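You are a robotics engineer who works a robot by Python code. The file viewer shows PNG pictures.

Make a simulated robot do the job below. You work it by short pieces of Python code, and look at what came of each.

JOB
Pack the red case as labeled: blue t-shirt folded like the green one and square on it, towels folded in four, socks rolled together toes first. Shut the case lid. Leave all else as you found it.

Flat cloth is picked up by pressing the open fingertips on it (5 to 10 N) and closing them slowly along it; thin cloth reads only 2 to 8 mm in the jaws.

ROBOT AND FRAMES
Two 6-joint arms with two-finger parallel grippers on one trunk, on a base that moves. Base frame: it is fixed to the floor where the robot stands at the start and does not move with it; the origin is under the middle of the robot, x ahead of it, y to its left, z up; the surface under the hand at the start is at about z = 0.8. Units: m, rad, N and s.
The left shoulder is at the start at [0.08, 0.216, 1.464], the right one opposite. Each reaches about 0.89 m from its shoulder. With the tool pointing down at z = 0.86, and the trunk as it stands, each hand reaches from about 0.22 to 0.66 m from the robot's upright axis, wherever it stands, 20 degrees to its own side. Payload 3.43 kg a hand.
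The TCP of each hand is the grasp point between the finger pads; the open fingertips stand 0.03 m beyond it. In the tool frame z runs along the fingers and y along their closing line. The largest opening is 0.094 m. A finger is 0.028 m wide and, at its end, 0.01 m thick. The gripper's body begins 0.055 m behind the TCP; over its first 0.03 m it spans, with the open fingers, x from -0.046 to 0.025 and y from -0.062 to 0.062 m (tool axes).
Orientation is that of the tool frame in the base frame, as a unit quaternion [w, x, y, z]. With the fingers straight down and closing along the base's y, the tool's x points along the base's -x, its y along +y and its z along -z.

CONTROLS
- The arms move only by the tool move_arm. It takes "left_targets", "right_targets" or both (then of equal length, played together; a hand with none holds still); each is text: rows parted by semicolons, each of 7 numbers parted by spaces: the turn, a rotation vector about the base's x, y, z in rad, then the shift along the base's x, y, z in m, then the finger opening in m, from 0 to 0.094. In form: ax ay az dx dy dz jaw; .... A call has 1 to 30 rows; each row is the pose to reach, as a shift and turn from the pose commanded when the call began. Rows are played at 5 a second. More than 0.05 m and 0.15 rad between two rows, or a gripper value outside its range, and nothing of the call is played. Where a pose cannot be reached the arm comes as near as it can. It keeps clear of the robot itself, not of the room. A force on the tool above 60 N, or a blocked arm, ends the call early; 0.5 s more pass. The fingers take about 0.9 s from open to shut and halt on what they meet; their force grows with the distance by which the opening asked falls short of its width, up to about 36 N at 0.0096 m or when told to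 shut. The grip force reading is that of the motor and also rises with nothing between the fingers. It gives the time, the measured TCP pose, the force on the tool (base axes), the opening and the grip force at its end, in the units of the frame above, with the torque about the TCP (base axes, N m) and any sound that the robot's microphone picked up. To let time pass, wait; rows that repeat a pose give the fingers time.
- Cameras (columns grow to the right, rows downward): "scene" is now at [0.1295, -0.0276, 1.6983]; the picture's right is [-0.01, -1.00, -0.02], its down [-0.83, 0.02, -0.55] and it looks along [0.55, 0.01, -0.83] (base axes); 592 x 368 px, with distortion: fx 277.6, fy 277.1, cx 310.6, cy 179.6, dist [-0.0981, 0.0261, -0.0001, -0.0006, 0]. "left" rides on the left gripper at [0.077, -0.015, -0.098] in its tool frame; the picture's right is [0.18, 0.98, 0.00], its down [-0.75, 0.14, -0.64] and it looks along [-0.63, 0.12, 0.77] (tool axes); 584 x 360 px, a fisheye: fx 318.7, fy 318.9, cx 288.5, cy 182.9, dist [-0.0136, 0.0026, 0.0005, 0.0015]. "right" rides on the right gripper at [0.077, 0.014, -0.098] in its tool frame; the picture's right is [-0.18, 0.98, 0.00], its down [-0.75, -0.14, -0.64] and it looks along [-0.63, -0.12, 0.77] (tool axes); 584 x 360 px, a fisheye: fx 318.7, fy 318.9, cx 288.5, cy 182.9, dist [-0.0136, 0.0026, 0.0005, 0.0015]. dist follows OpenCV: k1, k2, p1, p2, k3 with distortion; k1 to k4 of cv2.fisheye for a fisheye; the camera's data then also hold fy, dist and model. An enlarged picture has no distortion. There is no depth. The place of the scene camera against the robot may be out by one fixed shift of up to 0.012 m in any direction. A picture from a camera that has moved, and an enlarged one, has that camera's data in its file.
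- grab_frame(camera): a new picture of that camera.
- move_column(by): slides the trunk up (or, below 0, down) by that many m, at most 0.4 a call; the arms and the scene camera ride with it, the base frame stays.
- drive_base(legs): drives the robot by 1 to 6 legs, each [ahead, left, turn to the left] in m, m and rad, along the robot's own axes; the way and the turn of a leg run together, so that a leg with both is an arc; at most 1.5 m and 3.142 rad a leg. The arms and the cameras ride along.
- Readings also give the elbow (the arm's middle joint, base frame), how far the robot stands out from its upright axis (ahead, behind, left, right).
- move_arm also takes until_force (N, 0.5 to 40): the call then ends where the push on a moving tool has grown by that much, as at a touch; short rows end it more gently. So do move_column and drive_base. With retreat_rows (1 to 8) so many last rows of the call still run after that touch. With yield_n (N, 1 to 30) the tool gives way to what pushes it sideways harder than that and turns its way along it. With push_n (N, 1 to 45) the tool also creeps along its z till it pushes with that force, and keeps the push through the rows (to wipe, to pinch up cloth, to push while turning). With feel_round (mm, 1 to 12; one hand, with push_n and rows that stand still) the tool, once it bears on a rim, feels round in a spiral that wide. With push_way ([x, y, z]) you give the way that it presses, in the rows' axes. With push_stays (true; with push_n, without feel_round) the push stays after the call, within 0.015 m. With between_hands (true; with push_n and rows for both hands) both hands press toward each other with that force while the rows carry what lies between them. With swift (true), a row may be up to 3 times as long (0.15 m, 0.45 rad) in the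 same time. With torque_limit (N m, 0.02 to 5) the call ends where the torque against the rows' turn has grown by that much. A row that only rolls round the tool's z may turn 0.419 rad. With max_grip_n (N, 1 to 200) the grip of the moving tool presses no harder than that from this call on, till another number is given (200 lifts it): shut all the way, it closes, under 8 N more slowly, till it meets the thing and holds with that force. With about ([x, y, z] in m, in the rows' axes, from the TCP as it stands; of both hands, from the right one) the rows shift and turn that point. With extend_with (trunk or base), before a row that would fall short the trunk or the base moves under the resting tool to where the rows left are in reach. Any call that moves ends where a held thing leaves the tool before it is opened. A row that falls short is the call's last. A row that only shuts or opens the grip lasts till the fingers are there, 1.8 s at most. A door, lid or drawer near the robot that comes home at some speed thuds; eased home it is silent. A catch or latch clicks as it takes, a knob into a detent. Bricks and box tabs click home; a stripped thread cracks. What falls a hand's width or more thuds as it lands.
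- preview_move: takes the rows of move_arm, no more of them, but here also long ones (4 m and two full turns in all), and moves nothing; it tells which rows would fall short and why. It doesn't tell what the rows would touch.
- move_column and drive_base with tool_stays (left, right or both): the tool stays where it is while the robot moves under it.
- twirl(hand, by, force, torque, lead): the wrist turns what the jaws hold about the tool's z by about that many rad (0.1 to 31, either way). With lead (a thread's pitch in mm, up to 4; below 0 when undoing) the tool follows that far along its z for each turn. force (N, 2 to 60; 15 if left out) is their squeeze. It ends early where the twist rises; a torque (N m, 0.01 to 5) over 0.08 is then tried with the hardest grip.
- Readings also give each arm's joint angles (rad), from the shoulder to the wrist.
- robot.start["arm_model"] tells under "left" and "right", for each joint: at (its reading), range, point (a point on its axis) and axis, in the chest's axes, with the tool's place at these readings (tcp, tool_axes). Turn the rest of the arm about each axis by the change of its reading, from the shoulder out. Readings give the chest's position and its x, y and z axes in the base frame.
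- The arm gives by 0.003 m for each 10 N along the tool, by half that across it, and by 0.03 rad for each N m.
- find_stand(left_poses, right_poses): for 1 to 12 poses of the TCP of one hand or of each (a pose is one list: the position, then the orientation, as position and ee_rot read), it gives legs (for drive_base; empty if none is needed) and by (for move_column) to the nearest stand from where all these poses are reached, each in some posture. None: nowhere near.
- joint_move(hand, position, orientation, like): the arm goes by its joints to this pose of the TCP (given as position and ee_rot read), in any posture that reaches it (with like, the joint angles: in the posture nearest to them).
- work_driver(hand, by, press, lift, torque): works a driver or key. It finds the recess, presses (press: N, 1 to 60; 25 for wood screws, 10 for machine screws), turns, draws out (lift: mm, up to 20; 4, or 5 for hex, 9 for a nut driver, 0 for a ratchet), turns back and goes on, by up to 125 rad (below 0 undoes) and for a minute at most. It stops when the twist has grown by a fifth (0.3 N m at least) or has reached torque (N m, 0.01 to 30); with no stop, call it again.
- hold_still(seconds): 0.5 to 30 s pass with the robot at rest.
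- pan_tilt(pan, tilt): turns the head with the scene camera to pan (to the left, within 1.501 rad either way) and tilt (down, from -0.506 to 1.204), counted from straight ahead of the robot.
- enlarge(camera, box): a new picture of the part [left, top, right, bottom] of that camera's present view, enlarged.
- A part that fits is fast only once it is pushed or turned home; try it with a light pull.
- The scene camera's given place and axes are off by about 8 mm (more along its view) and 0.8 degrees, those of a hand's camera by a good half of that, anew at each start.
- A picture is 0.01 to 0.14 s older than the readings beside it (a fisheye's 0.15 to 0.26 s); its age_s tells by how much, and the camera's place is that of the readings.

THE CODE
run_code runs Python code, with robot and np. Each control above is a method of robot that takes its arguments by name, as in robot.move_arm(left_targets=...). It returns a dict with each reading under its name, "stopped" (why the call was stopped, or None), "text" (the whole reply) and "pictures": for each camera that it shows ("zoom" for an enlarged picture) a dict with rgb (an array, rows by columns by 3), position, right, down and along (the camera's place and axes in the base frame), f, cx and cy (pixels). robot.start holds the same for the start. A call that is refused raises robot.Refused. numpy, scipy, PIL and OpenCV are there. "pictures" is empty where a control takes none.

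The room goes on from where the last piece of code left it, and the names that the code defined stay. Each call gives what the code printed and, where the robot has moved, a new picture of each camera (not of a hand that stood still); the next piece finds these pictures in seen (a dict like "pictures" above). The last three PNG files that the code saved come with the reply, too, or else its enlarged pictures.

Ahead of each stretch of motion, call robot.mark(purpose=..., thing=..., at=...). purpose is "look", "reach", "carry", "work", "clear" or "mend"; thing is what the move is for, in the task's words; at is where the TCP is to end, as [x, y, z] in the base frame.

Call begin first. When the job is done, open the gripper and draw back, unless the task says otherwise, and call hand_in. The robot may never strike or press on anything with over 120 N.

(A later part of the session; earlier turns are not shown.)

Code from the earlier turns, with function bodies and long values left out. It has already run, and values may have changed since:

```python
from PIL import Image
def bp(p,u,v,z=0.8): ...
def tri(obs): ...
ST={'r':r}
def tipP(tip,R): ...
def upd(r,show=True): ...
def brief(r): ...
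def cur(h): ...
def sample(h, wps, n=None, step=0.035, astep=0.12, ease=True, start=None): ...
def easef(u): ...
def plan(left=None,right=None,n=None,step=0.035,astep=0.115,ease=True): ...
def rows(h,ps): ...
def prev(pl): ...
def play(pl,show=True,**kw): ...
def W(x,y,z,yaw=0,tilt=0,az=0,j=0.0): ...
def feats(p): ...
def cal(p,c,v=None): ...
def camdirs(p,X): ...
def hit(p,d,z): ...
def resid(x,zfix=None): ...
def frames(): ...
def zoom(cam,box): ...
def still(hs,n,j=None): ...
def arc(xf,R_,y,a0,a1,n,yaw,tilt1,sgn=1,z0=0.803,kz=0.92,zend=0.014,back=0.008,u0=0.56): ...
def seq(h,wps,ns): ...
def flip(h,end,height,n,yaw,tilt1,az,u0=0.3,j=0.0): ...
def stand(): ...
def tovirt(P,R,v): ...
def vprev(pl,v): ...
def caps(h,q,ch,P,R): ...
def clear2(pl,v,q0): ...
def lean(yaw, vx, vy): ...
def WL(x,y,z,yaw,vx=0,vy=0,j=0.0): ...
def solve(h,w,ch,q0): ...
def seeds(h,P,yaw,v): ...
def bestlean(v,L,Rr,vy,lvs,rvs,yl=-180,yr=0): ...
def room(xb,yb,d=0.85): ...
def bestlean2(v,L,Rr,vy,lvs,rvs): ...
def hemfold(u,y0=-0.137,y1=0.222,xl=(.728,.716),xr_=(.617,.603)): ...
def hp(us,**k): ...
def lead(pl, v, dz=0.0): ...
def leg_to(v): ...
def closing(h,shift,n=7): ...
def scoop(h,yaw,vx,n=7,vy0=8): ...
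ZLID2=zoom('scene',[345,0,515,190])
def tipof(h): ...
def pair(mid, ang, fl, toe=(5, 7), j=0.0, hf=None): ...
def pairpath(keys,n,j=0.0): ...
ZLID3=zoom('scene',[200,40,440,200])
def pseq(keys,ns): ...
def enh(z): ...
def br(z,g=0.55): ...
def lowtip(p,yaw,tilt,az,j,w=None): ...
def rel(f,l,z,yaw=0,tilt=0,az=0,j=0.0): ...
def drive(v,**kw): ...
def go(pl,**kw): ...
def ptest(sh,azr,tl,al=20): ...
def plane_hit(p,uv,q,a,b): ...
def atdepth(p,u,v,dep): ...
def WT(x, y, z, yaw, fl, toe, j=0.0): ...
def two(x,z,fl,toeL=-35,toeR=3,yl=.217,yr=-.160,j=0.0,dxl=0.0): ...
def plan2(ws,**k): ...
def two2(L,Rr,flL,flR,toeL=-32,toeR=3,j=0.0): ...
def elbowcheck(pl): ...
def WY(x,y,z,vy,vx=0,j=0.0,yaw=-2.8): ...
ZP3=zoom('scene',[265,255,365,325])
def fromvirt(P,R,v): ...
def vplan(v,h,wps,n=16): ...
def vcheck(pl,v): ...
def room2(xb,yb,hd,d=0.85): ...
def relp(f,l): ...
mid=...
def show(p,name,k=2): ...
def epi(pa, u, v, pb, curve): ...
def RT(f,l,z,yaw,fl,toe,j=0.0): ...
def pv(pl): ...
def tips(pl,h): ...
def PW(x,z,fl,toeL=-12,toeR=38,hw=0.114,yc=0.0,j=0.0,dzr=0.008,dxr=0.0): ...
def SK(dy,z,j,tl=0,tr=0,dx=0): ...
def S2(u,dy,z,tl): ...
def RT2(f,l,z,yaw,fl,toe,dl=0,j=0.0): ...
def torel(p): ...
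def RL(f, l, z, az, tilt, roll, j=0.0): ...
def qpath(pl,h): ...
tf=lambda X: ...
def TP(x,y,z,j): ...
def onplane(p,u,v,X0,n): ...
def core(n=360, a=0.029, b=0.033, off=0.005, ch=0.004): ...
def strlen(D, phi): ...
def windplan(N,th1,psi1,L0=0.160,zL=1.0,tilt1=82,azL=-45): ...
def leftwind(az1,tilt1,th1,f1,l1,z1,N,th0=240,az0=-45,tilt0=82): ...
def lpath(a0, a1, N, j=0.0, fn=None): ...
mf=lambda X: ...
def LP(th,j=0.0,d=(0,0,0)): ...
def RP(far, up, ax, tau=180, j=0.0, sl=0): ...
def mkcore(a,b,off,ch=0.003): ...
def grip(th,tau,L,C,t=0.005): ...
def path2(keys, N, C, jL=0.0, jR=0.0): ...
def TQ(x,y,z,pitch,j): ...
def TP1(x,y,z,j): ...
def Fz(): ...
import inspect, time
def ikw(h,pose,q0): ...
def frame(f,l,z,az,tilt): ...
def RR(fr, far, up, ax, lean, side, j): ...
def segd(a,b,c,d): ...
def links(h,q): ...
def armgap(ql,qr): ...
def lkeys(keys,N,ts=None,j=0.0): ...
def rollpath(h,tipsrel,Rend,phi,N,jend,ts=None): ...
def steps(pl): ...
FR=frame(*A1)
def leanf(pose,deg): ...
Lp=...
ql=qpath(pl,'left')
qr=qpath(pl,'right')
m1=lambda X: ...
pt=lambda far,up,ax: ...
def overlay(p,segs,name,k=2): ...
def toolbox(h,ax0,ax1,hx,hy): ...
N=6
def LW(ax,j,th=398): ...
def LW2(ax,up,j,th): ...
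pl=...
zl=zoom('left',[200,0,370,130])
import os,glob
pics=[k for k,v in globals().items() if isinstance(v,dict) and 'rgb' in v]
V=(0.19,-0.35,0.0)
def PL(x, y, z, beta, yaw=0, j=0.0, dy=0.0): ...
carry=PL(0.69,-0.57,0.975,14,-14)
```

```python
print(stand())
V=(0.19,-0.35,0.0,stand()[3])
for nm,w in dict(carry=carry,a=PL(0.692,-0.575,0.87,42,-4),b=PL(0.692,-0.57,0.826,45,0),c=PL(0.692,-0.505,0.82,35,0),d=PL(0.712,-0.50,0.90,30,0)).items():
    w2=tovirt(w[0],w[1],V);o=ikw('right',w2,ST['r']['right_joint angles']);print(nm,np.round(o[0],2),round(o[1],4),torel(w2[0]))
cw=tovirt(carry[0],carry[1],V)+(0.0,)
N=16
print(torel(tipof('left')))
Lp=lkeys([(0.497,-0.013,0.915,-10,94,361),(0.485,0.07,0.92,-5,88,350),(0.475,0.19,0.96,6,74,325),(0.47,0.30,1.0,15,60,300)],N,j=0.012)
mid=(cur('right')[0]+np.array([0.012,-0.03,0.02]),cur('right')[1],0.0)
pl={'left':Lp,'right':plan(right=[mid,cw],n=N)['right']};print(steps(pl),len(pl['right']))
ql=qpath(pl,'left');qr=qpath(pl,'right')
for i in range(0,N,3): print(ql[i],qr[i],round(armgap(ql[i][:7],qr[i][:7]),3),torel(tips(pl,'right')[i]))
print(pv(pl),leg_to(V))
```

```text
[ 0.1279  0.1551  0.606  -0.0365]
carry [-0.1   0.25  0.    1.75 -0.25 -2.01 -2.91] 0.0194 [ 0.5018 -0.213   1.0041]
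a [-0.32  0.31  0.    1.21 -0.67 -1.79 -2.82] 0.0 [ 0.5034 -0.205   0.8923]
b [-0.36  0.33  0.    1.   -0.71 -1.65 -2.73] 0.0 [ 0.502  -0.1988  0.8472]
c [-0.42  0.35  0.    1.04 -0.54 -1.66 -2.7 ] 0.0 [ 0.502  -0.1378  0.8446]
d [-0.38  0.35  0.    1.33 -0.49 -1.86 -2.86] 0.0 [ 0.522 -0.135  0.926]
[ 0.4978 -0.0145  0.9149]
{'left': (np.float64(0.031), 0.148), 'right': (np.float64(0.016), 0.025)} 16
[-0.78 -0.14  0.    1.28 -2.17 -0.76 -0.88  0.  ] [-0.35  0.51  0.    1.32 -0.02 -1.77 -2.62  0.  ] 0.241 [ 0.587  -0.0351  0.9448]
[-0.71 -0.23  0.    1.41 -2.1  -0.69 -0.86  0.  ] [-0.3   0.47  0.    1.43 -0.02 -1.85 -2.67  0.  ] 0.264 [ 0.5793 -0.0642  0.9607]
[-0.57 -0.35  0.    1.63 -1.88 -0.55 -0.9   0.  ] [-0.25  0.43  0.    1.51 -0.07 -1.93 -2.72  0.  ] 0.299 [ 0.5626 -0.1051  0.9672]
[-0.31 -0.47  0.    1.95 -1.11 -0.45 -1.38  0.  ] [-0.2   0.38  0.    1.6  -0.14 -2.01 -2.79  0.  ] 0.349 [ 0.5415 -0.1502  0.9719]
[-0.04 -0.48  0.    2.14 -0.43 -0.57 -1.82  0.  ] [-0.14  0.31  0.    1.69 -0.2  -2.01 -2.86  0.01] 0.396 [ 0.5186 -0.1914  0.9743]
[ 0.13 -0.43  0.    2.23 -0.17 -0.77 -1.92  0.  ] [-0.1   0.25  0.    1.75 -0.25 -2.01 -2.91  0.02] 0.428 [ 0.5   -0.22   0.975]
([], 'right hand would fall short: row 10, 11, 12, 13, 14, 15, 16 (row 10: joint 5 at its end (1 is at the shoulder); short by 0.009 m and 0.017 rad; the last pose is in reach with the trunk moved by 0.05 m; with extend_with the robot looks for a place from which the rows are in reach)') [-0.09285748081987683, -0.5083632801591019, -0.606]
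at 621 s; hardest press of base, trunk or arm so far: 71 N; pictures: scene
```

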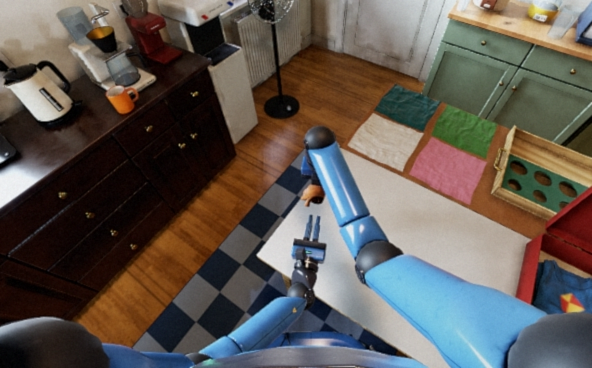

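```python
carry=leanf(PL(0.715,-0.57,0.962,14,-14),7);cw=tovirt(carry[0],carry[1],V)+(0.0,)
N=18
Lp=lkeys([(0.497,-0.013,0.915,-10,94,361),(0.487,0.07,0.92,-5,88,350),(0.485,0.19,0.955,6,74,325),(0.49,0.30,0.99,15,62,300)],N,j=0.012)
mid=(cur('right')[0]+np.array([0.016,-0.03,0.014]),cur('right')[1],0.0)
pl={'left':Lp,'right':plan(right=[mid,cw],n=N)['right']};print(steps(pl),len(pl['right']))
print(qpath(pl,'right')[[8,12,-1]],qpath(pl,'left')[-1])
c_=pv(pl);print(c_)
assert 'every row' in c_[1] and not c_[0]
robot.mark(purpose='carry',thing='sock roll',at=[0.692,-0.49,0.845])
r=go(pl)
F=frames();z=zoom('scene',[360,170,460,250]);show(z,'z.png',1.5)
```

```text
{'left': (np.float64(0.027), 0.131), 'right': (np.float64(0.014), 0.022)} 18
[[-0.23  0.41  0.    1.51 -0.11 -1.89 -2.75  0.  ]
 [-0.17  0.34  0.    1.62 -0.2  -1.93 -2.83  0.  ]
 [-0.12  0.27  0.    1.71 -0.27 -1.95 -2.9   0.  ]] [ 0.12 -0.39  0.    2.15 -0.21 -0.7  -1.88  0.  ]
([], 'every row is in reach')
t=625.5 stop=None
 l p=[0.3427 0.6609 1.0044] tip=[0.3599 0.681  0.9903] F=[1.9, 1.6, -1.0] w=0.0122 g=0.1 q=[ 0.14 -0.39  0.    2.14 -0.17 -0.68 -1.9 ]
 r p=[0.6788 0.2779 0.9911] tip=[0.6847 0.2727 0.9622] F=[1.2, 0.4, 0.0] w=0.0126 g=31.0 q=[-0.12  0.27  0.    1.73 -0.29 -1.95 -2.91]
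  > left joints allow a turn about the tool's z of: [1.047, -4.887]
  > right joints allow a turn about the tool's z of: [5.76, 0.0]
  > hardest press of base, trunk or arm so far: 71 N
  > stops so far: 2
at 626 s; hardest press of base, trunk or arm so far: 71 N; pictures: scene, right, left, z.png
```

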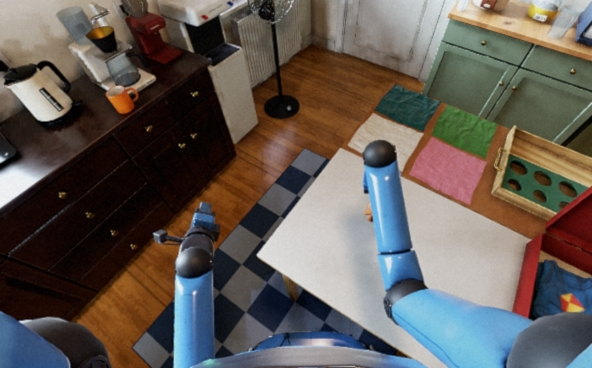

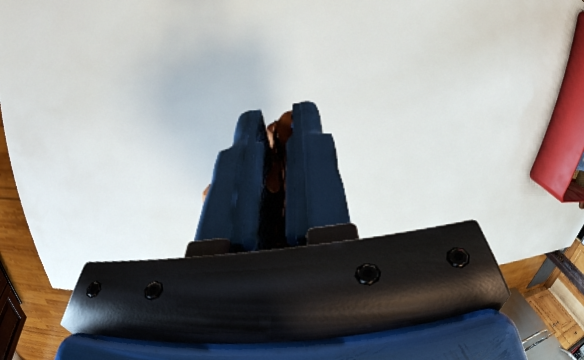

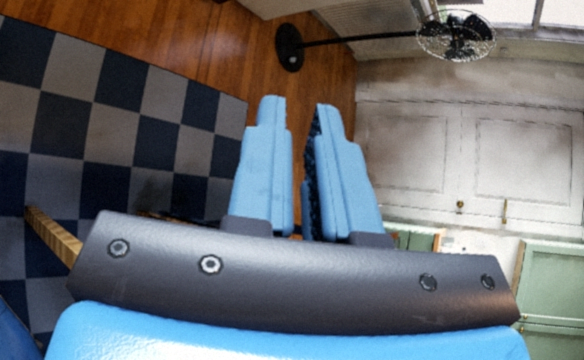

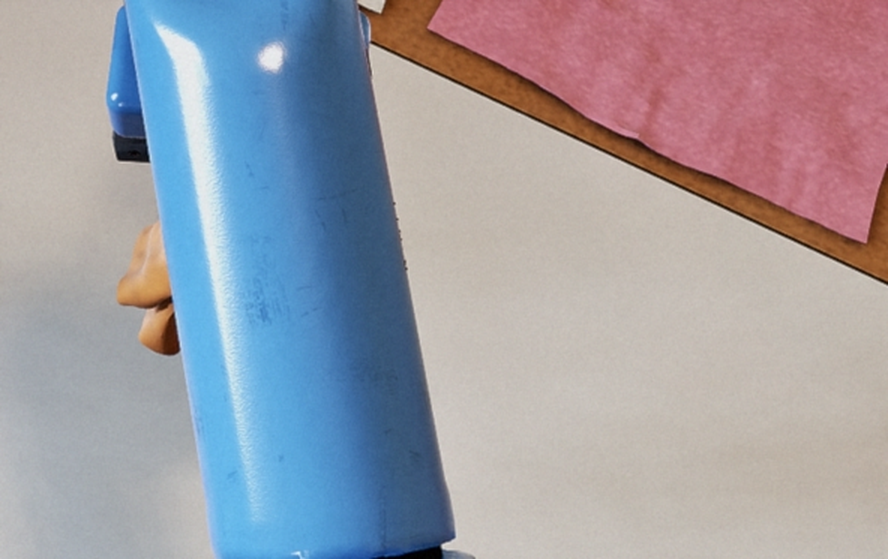

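```python
r=drive(V)
F=frames();show(F['scene'],'scene.png',2);show(F['right'],'right.png',2)
z=zoom('scene',[250,130,450,270]);show(z,'z.png',2)
```

```text
t=630.5 stop=None
 l p=[ 0.6507 -0.0656  1.0047] tip=[ 0.6764 -0.0592  0.9906] F=[2.6, 0.4, -0.5] w=0.0122 g=0.1 q=[ 0.16 -0.38  0.    2.14 -0.13 -0.69 -1.94]
 r p=[ 0.7021 -0.5715  0.9914] tip=[ 0.7038 -0.5793  0.9625] F=[-0.4, -0.5, 0.0] w=0.0122 g=29.3 q=[-0.14  0.29  0.    1.72 -0.3  -1.96 -2.89]
  > hardest press of base, trunk or arm so far: 71 N
  > stops so far: 2
stand [ 0.1787 -0.349  -0.014  -0.0415]
at 632 s; hardest press of base, trunk or arm so far: 71 N; pictures: scene, right, left, scene.png, right.png, z.png
```

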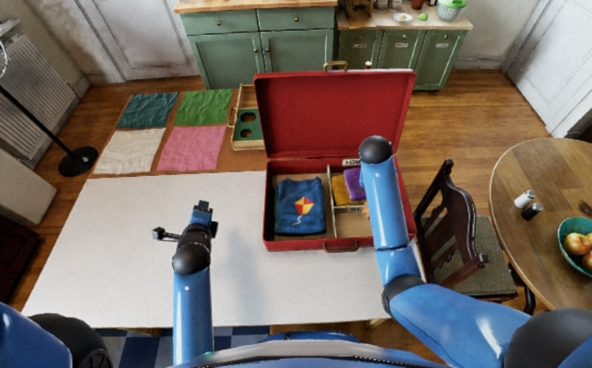

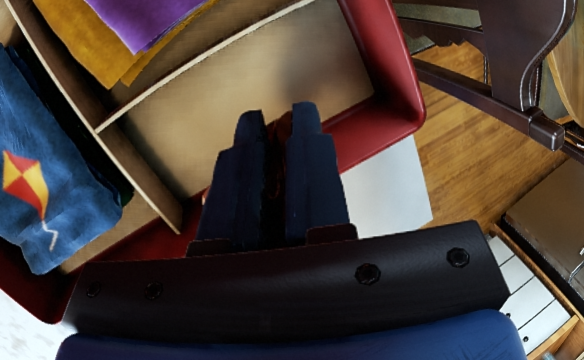

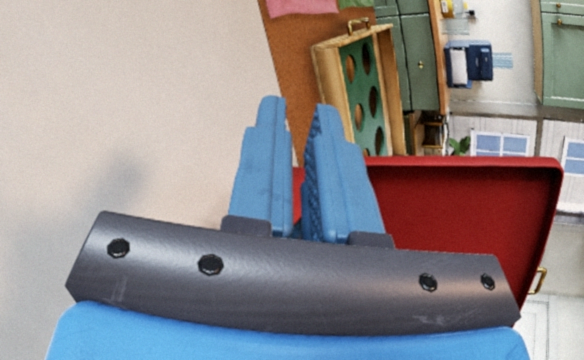

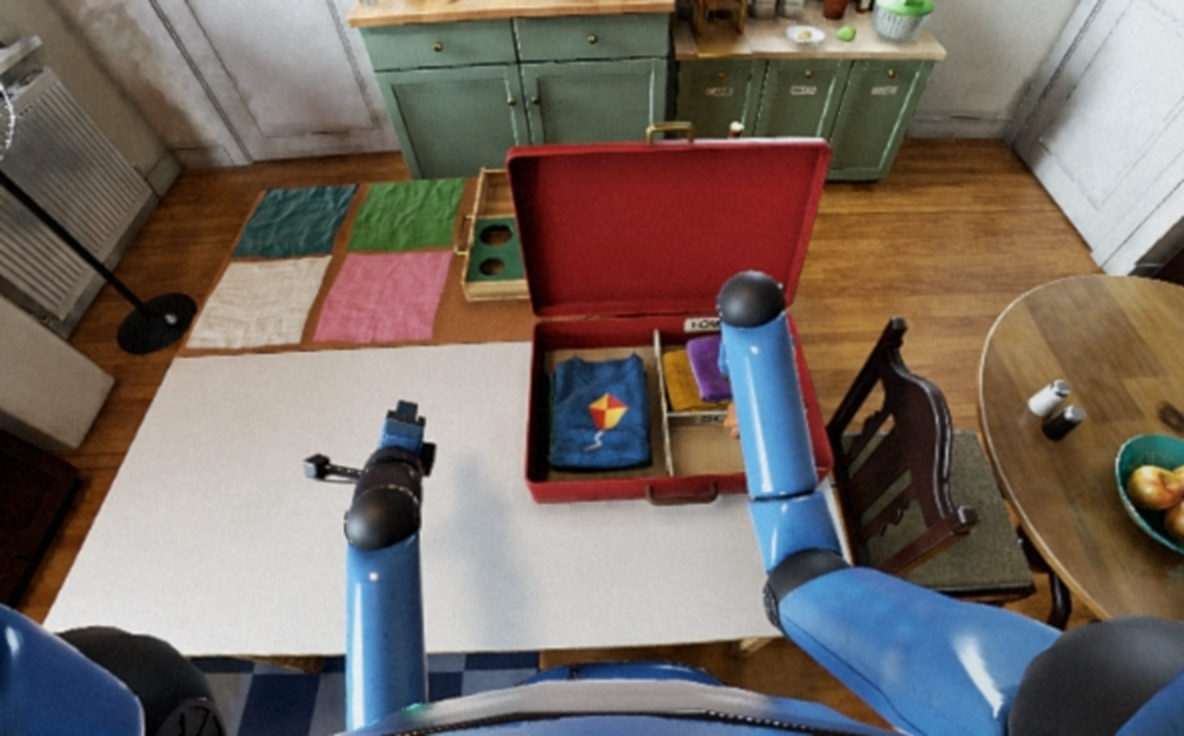

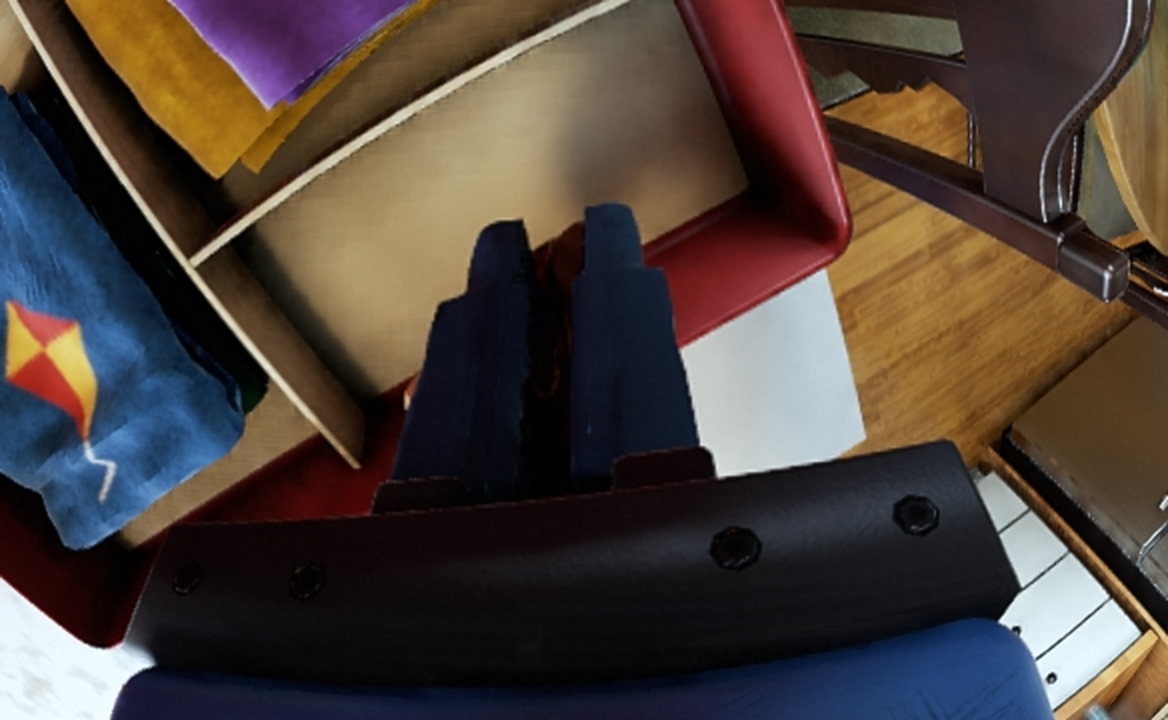

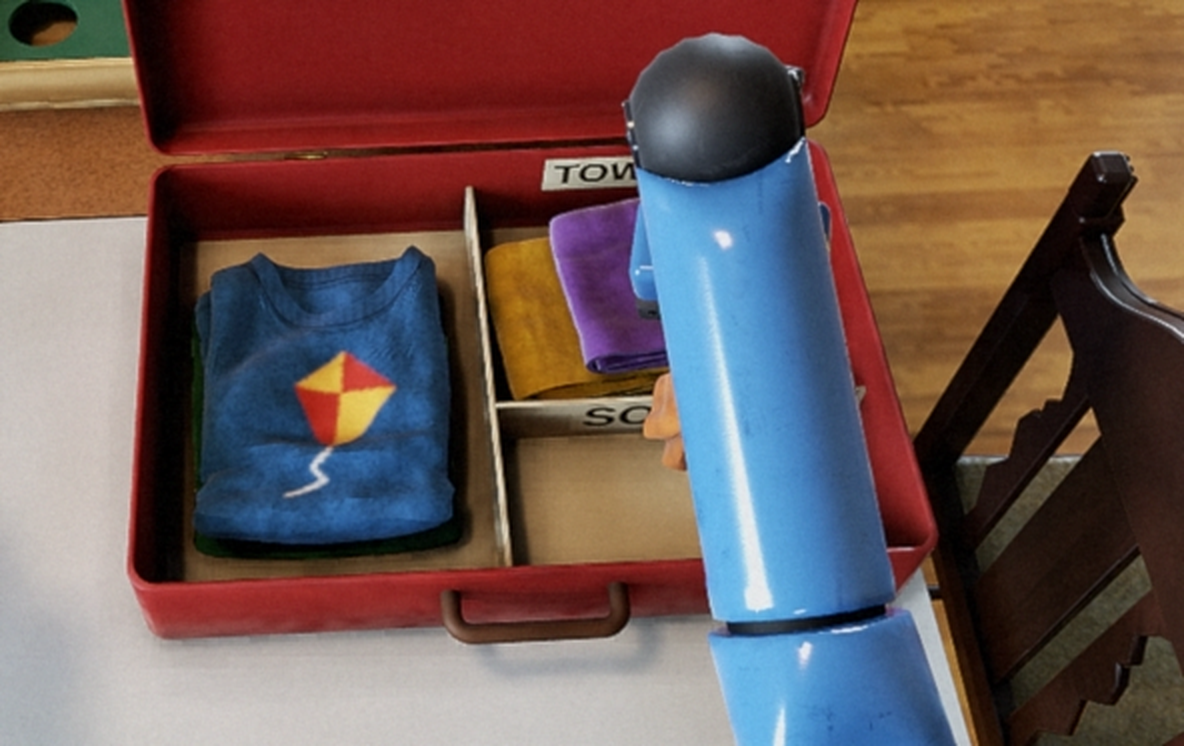

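```python
p=F['right']
for nm,(u,v,zz) in dict(junction=(192,263,0.847),mid_front=(358,466,0.847),floor_fl=(362,400,0.806),floor_fr=(748,187,0.806),rim_c=(836,243,0.886),sock_div=(622,2,0.847),rim_front=(700,330,0.886),shirt=(245,420,0.84),shirt2=(120,250,0.848)).items():
    print(nm,np.round(bp(p,u/2,v/2,zz),4))
for nm,(a,b) in dict(junction=((192,263),(497,405)),mid_front=((358,466),(509,563))).items():
    print(nm,tri([(p,a[0]/2,a[1]/2),(z,b[0]/2,b[1]/2)]) if True else 0)
```

```text
junction [ 0.7388 -0.4426  0.847 ]
mid_front [ 0.6106 -0.4421  0.847 ]
floor_fl [ 0.6211 -0.449   0.806 ]
floor_fr [ 0.6236 -0.6829  0.806 ]
rim_c [ 0.6205 -0.6849  0.886 ]
sock_div [ 0.7406 -0.6484  0.847 ]
rim_front [ 0.6144 -0.6155  0.886 ]
shirt [ 0.6607 -0.4064  0.84  ]
shirt2 [ 0.7642 -0.4173  0.848 ]
junction (array([ 0.7384, -0.4461,  0.8516]), [0.0012180523893267907, 0.0012180523893266682])
mid_front (array([ 0.6211, -0.4476,  0.862 ]), [0.0030747229083139317, 0.0030747229083139143])
at 632 s; hardest press of base, trunk or arm so far: 71 N; pictures: none, as the robot has not moved
```

```python
P0=np.array([0.6256,0.4656,0.9698]);R0=RR(FR,0,0,0,0,1,0)[1];P1,R1=cur('right')
M=R1@R0.T
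zl_=dict(zl);zl_['position']=M@(np.array(zl['position'])-P0)+P1
for k in ('right','down','along'): zl_[k]=M@np.array(zl[k])
tt=lambda X:np.round(R1.T@(X-P1-0.03*R1[:,2]),4)
for nm,(a,b) in dict(outer=((95,217),(645,432)),inner=((212,518),(664,462))).items():
    X,e=tri([(zl_,a[0]/1.8,a[1]/1.8),(z,b[0]/2,b[1]/2)]);print(nm,tt(X),e)
T=P1+0.03*R1[:,2]
for nm,(u,v,xt) in dict(bottom=(700,598,-0.05),bot2=(560,628,-0.03),near=(935,200,-0.05),inner_heel=(390,625,-0.025)).items():
    print(nm,tt(onplane(zl_,u/1.8,v/1.8,T+R1[:,0]*xt,R1[:,0])))
```

```text
outer [-0.062  -0.045  -0.0213] [0.0006615284353607148, 0.0006615284353606886]
inner [-0.0713 -0.0345 -0.0024] [0.0016814774561301254, 0.001681477456130386]
bottom [-0.05    0.0127  0.0048]
bot2 [-0.03    0.0009  0.0174]
near [-0.05    0.0252 -0.0321]
inner_heel [-0.025  -0.0182  0.0222]
at 632 s; hardest press of base, trunk or arm so far: 71 N; pictures: none, as the robot has not moved
```

```python
pl=plan(right=[leanf(PL(0.706,-0.58,0.90,34,-5),3),PL(0.703,-0.575,0.855,44,0),PL(0.701,-0.565,0.828,45,0)],n=14)
print(steps(pl));print(qpath(pl,'right')[::4]);print(np.round(tips(pl,'right')[::2],3))
robot.mark(purpose='carry',thing='sock roll',at=[float(x) for x in PL(0.697,-0.51,0.821,36)[0]])
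F0=Fz()
r=go(pl);print(F0)
F=frames();show(F['right'],'right.png',2)
z=zoom('scene',[320,170,410,250]);show(z,'z.png',2)
```

```text
{'right': (np.float64(0.015), 0.059)}
[[-0.14  0.29  0.    1.68 -0.3  -1.95 -2.9   0.  ]
 [-0.21  0.31  0.    1.53 -0.46 -1.89 -2.93  0.  ]
 [-0.3   0.34  0.    1.26 -0.63 -1.77 -2.89  0.  ]
 [-0.37  0.41  0.    0.93 -0.71 -1.65 -2.73  0.  ]]
[[ 0.704 -0.58   0.959]
 [ 0.705 -0.581  0.948]
 [ 0.706 -0.581  0.931]
 [ 0.706 -0.58   0.91 ]
 [ 0.705 -0.579  0.885]
 [ 0.703 -0.576  0.859]
 [ 0.702 -0.569  0.836]]
t=635.0 stop=None
 l p=[ 0.6507 -0.0667  1.0049] tip=[ 0.6764 -0.0603  0.9908] F=[1.7, 1.1, -1.0] w=0.0122 g=0.1 q=[ 0.16 -0.38  0.    2.14 -0.13 -0.69 -1.94]
 r p=[ 0.7007 -0.5444  0.8494] tip=[ 0.7007 -0.5654  0.828 ] F=[0.5, 0.1, -0.6] w=0.0118 g=29.1 q=[-0.38  0.43  0.    0.89 -0.72 -1.64 -2.7 ]
  > right joints allow a turn about the tool's z of: [5.585, -0.175]
  > hardest press of base, trunk or arm so far: 71 N
  > stops so far: 2
(array([ 2.6,  0.4, -0.5]), array([-0.4, -0.5,  0. ]))
at 638 s; hardest press of base, trunk or arm so far: 71 N; pictures: scene, right, right.png, z.png
```

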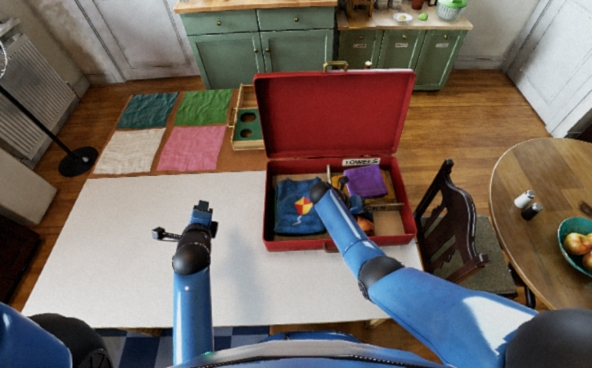

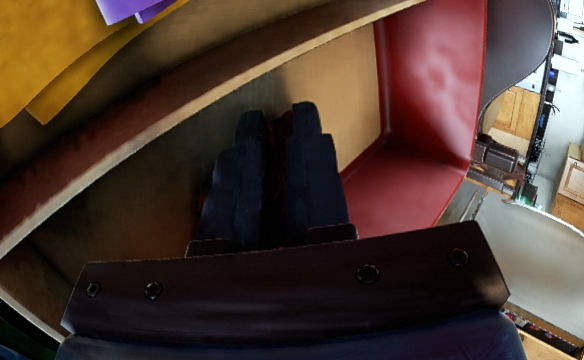

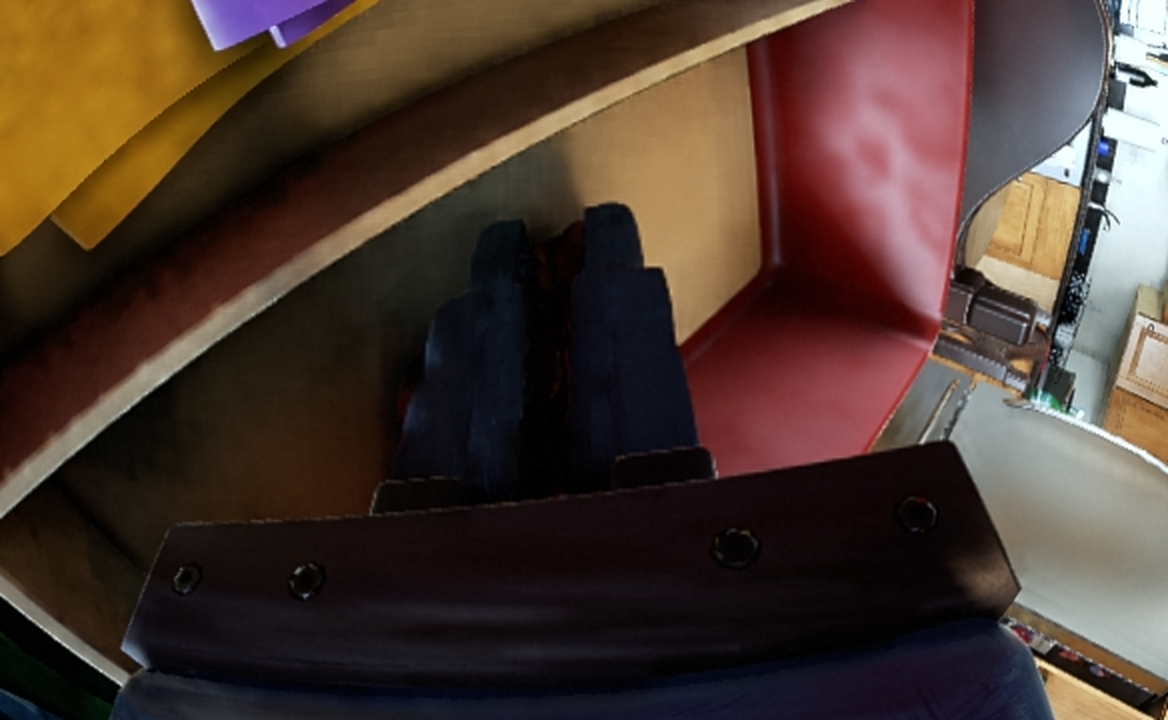

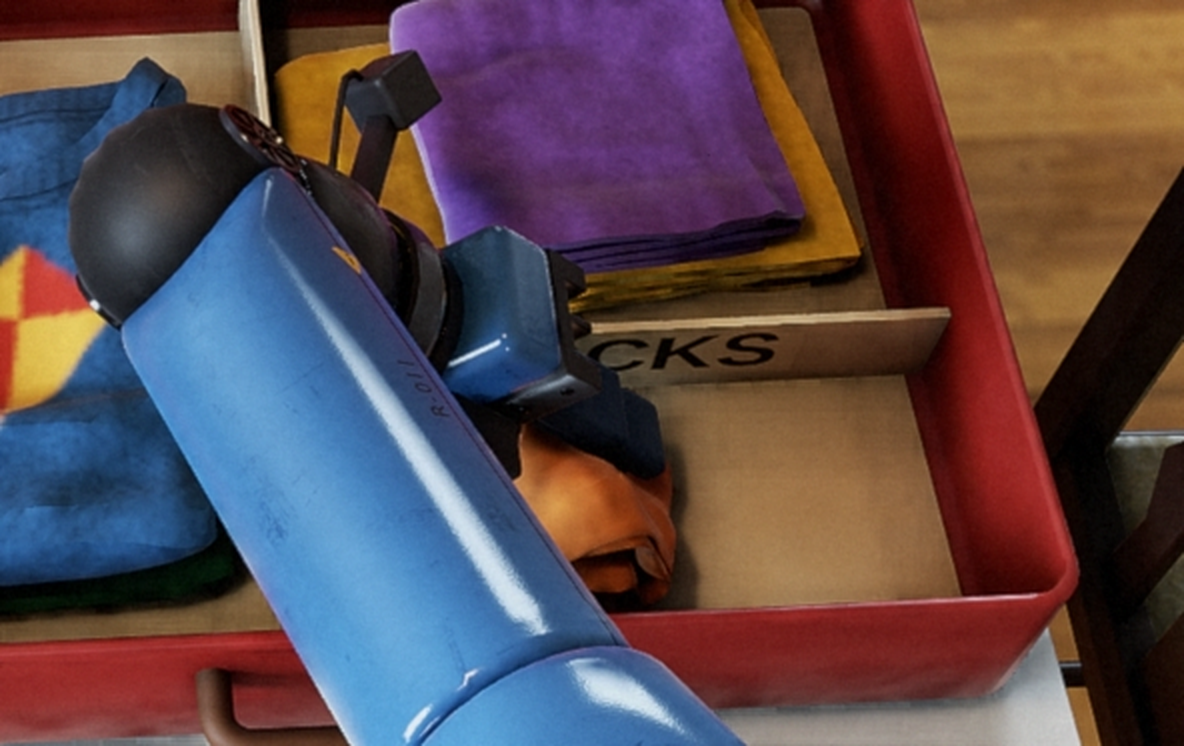

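```python
pl={'right':seq('right',[PL(0.699,-0.553,0.8225,45,0),PL(0.697,-0.535,0.8215,42,0),PL(0.697,-0.512,0.8205,36,0)],[3,4,5])}
print(steps(pl))
r=go(pl,until_force=7)
F=frames();show(F['right'],'right.png',2)
z=zoom('scene',[320,170,410,250]);show(z,'z.png',2)
```

```text
{'right': (np.float64(0.005), 0.021)}
t=646.0 stop=None
 l p=[ 0.6507 -0.0667  1.0049] tip=[ 0.6764 -0.0603  0.9908] F=[1.2, 1.5, -1.1] w=0.0122 g=0.0 q=[ 0.16 -0.38  0.    2.14 -0.13 -0.69 -1.94]
 r p=[ 0.6977 -0.4937  0.8445] tip=[ 0.6977 -0.5115  0.8204] F=[0.7, 0.2, 0.7] w=0.0118 g=29.1 q=[-0.44  0.44  0.    0.92 -0.58 -1.64 -2.68]
  > right joints allow a turn about the tool's z of: [5.585, -0.175]
  > hardest press of base, trunk or arm so far: 71 N
  > stops so far: 2
at 646 s; hardest press of base, trunk or arm so far: 71 N; pictures: scene, right, right.png, z.png
```

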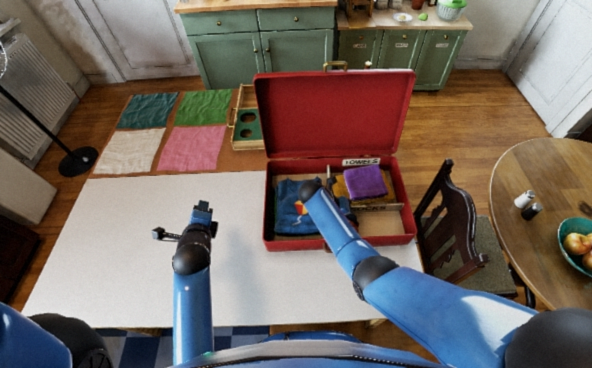

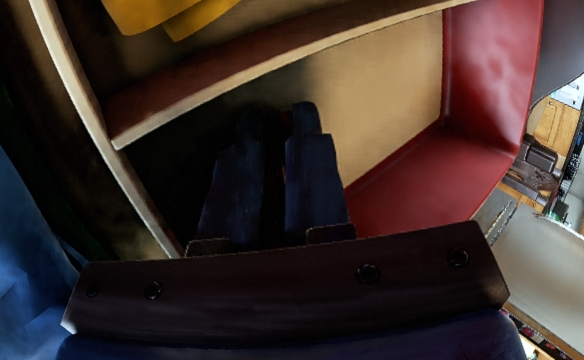

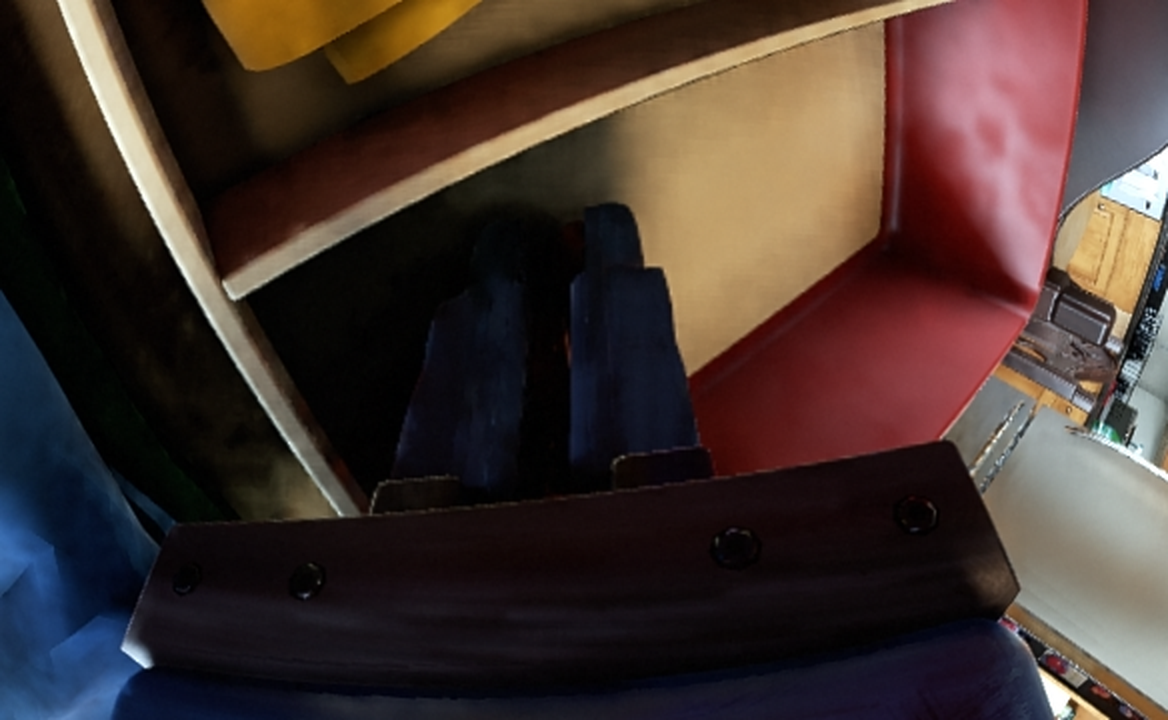

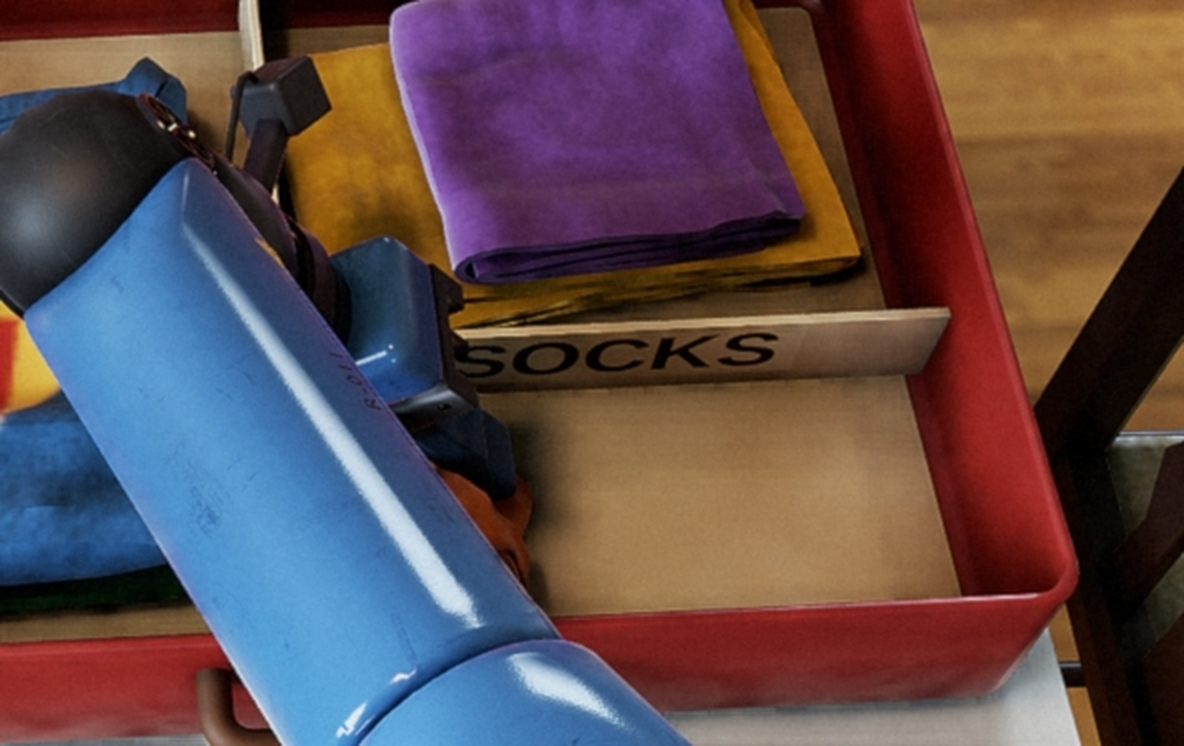

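```python
rs=[PL(0.697,-0.512,0.8205,36,0,j,dy) for j,dy in [(0.012,0.001),(0.018,0.004),(0.026,0.008),(0.034,0.012),(0.042,0.016),(0.046,0.018)]]
rs+=[PL(x,-0.512,0.8205,36,0,0.046,0.018) for x in (0.701,0.706,0.711,0.715,0.716)]
robot.mark(purpose='clear',thing='sock roll',at=[0.73,-0.50,0.98])
r=go({'right':rs})
F=frames();im=Image.fromarray((255*(F['right']['rgb']/255.)**0.55).astype('uint8')).resize((1168,720),Image.LANCZOS);im.save('right.png')
z=zoom('scene',[320,170,410,250]);show(z,'z.png',2)
```

```text
t=648.5 stop=None
 l p=[ 0.6508 -0.0666  1.0049] tip=[ 0.6765 -0.0602  0.9908] F=[1.3, 1.6, -1.1] w=0.0122 g=0.1 q=[ 0.16 -0.38  0.    2.14 -0.13 -0.69 -1.94]
 r p=[ 0.7162 -0.5088  0.8557] tip=[ 0.7162 -0.5264  0.8314] F=[0.1, -0.3, 0.8] w=0.0459 g=0.0 q=[-0.39  0.46  0.    0.92 -0.58 -1.63 -2.73]
  > right joints allow a turn about the tool's z of: [5.76, -0.175]
  > hardest press of base, trunk or arm so far: 71 N
  > stops so far: 2
at 649 s; hardest press of base, trunk or arm so far: 71 N; pictures: scene, right, right.png, z.png
```

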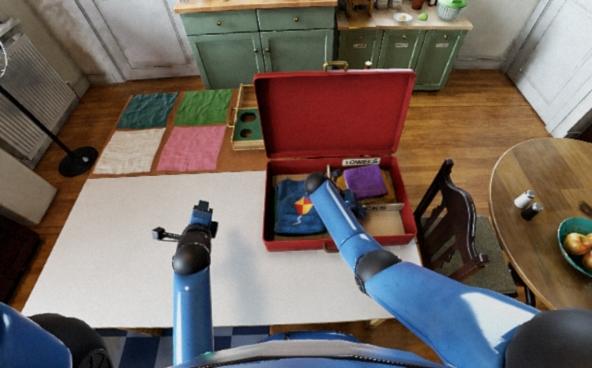

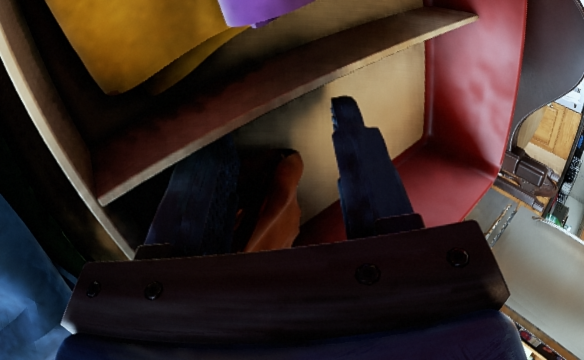

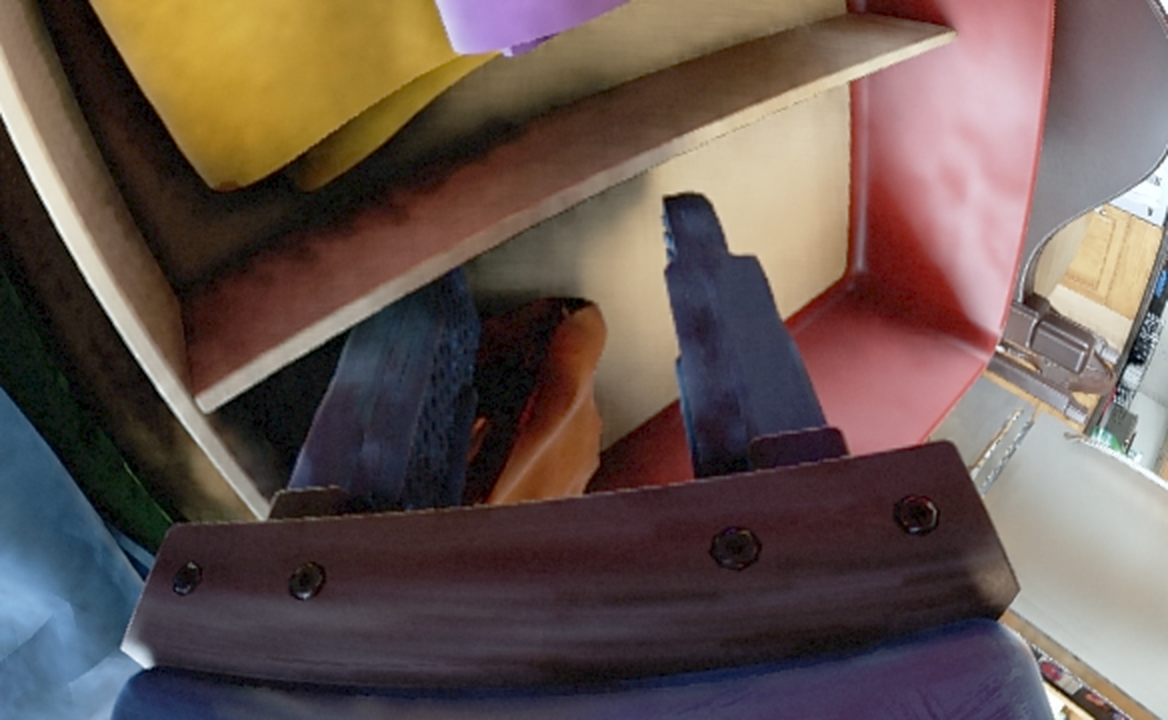

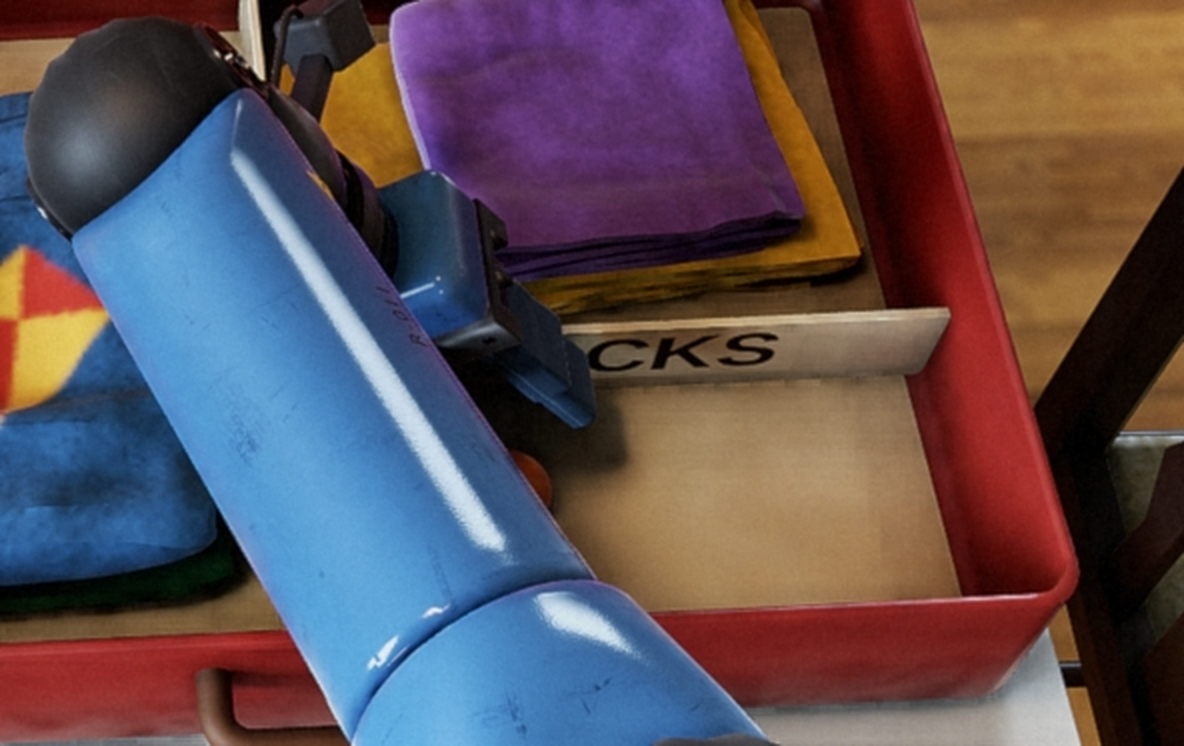

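```python
T=tipof('right');zz=cur('right')[1][:,2]
a=T-zz*0.035
pl=plan(right=[PL(a[0]+0.002,a[1],a[2]+0.003,35,0,0.046),leanf(PL(0.74,-0.50,0.90,22,-8,0.06),3)],n=10)
print(qpath(pl,'right')[::3])
r=go(pl)
F=frames();im=Image.fromarray((255*(F['right']['rgb']/255.)**0.6).astype('uint8')).resize((1168,720),Image.LANCZOS);im.save('right.png')
z=zoom('scene',[320,170,410,250]);show(z,'z.png',2)
```

```text
[[-0.4   0.46  0.    0.93 -0.56 -1.65 -2.74  0.  ]
 [-0.42  0.46  0.    1.04 -0.54 -1.74 -2.76  0.  ]
 [-0.37  0.45  0.    1.17 -0.44 -1.79 -2.77  0.  ]
 [-0.33  0.46  0.    1.21 -0.36 -1.79 -2.76  0.  ]]
t=651.3 stop=None
 l p=[ 0.6507 -0.0666  1.0049] tip=[ 0.6764 -0.0602  0.9908] F=[1.1, 1.6, -1.0] w=0.0122 g=0.0 q=[ 0.16 -0.38  0.    2.14 -0.13 -0.69 -1.94]
 r p=[ 0.7404 -0.4886  0.9273] tip=[ 0.7403 -0.5     0.8996] F=[0.1, -0.2, -0.2] w=0.0599 g=0.0 q=[-0.34  0.46  0.    1.21 -0.38 -1.8  -2.75]
  > right joints allow a turn about the tool's z of: [5.76, -0.175]
  > hardest press of base, trunk or arm so far: 71 N
  > stops so far: 2
at 651 s; hardest press of base, trunk or arm so far: 71 N; pictures: scene, right, right.png, z.png
```

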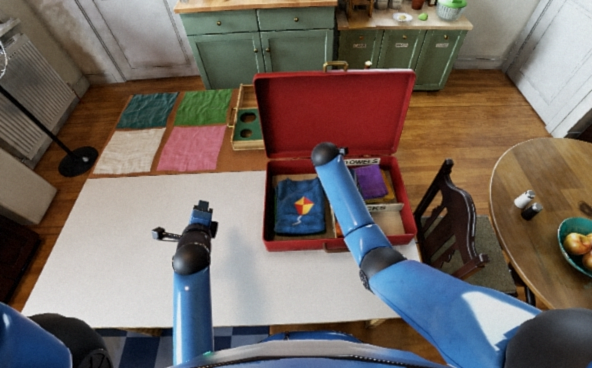

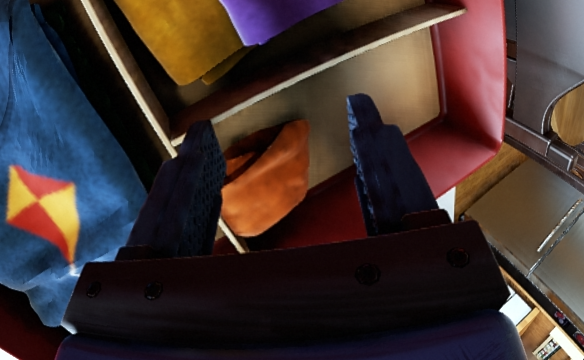

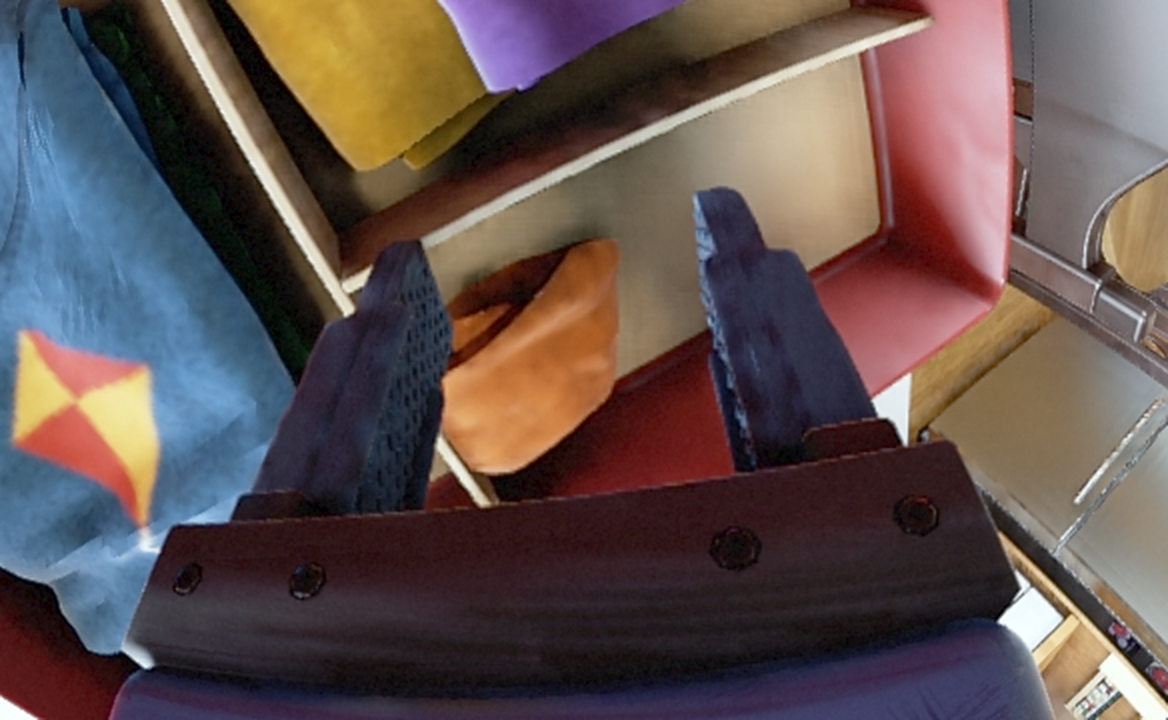

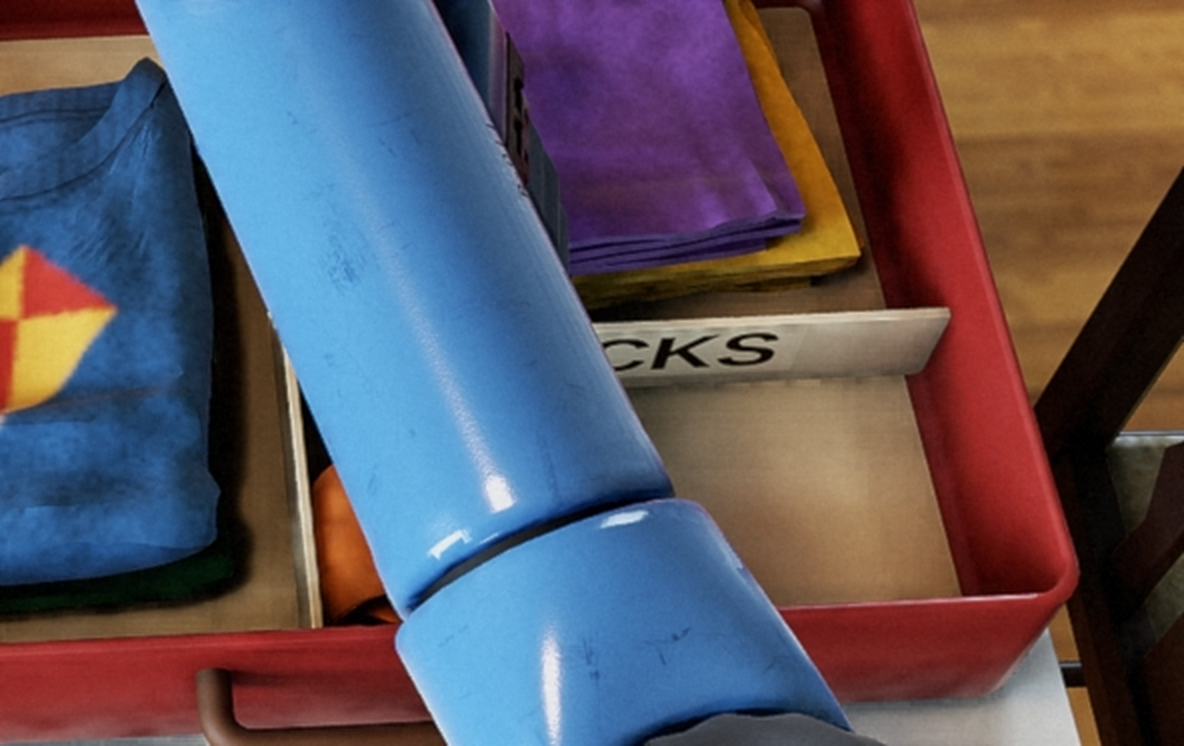

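```python
zr=zoom('right',[190,100,340,250]);im=Image.fromarray((255*(zr['rgb']/255.)**0.55).astype('uint8'));im=im.resize((int(im.width*1.8),int(im.height*1.8)),Image.LANCZOS);im.save('zr.png')
ZH=zoom('scene',[305,50,375,90]);show(ZH,'zh.png',2)
ZHL=zoom('left',[500,240,575,315]);show(ZHL,'zhl.png',1.6)
```

```text
at 651 s; hardest press of base, trunk or arm so far: 71 N; pictures: zr.png, zh.png, zhl.png
```

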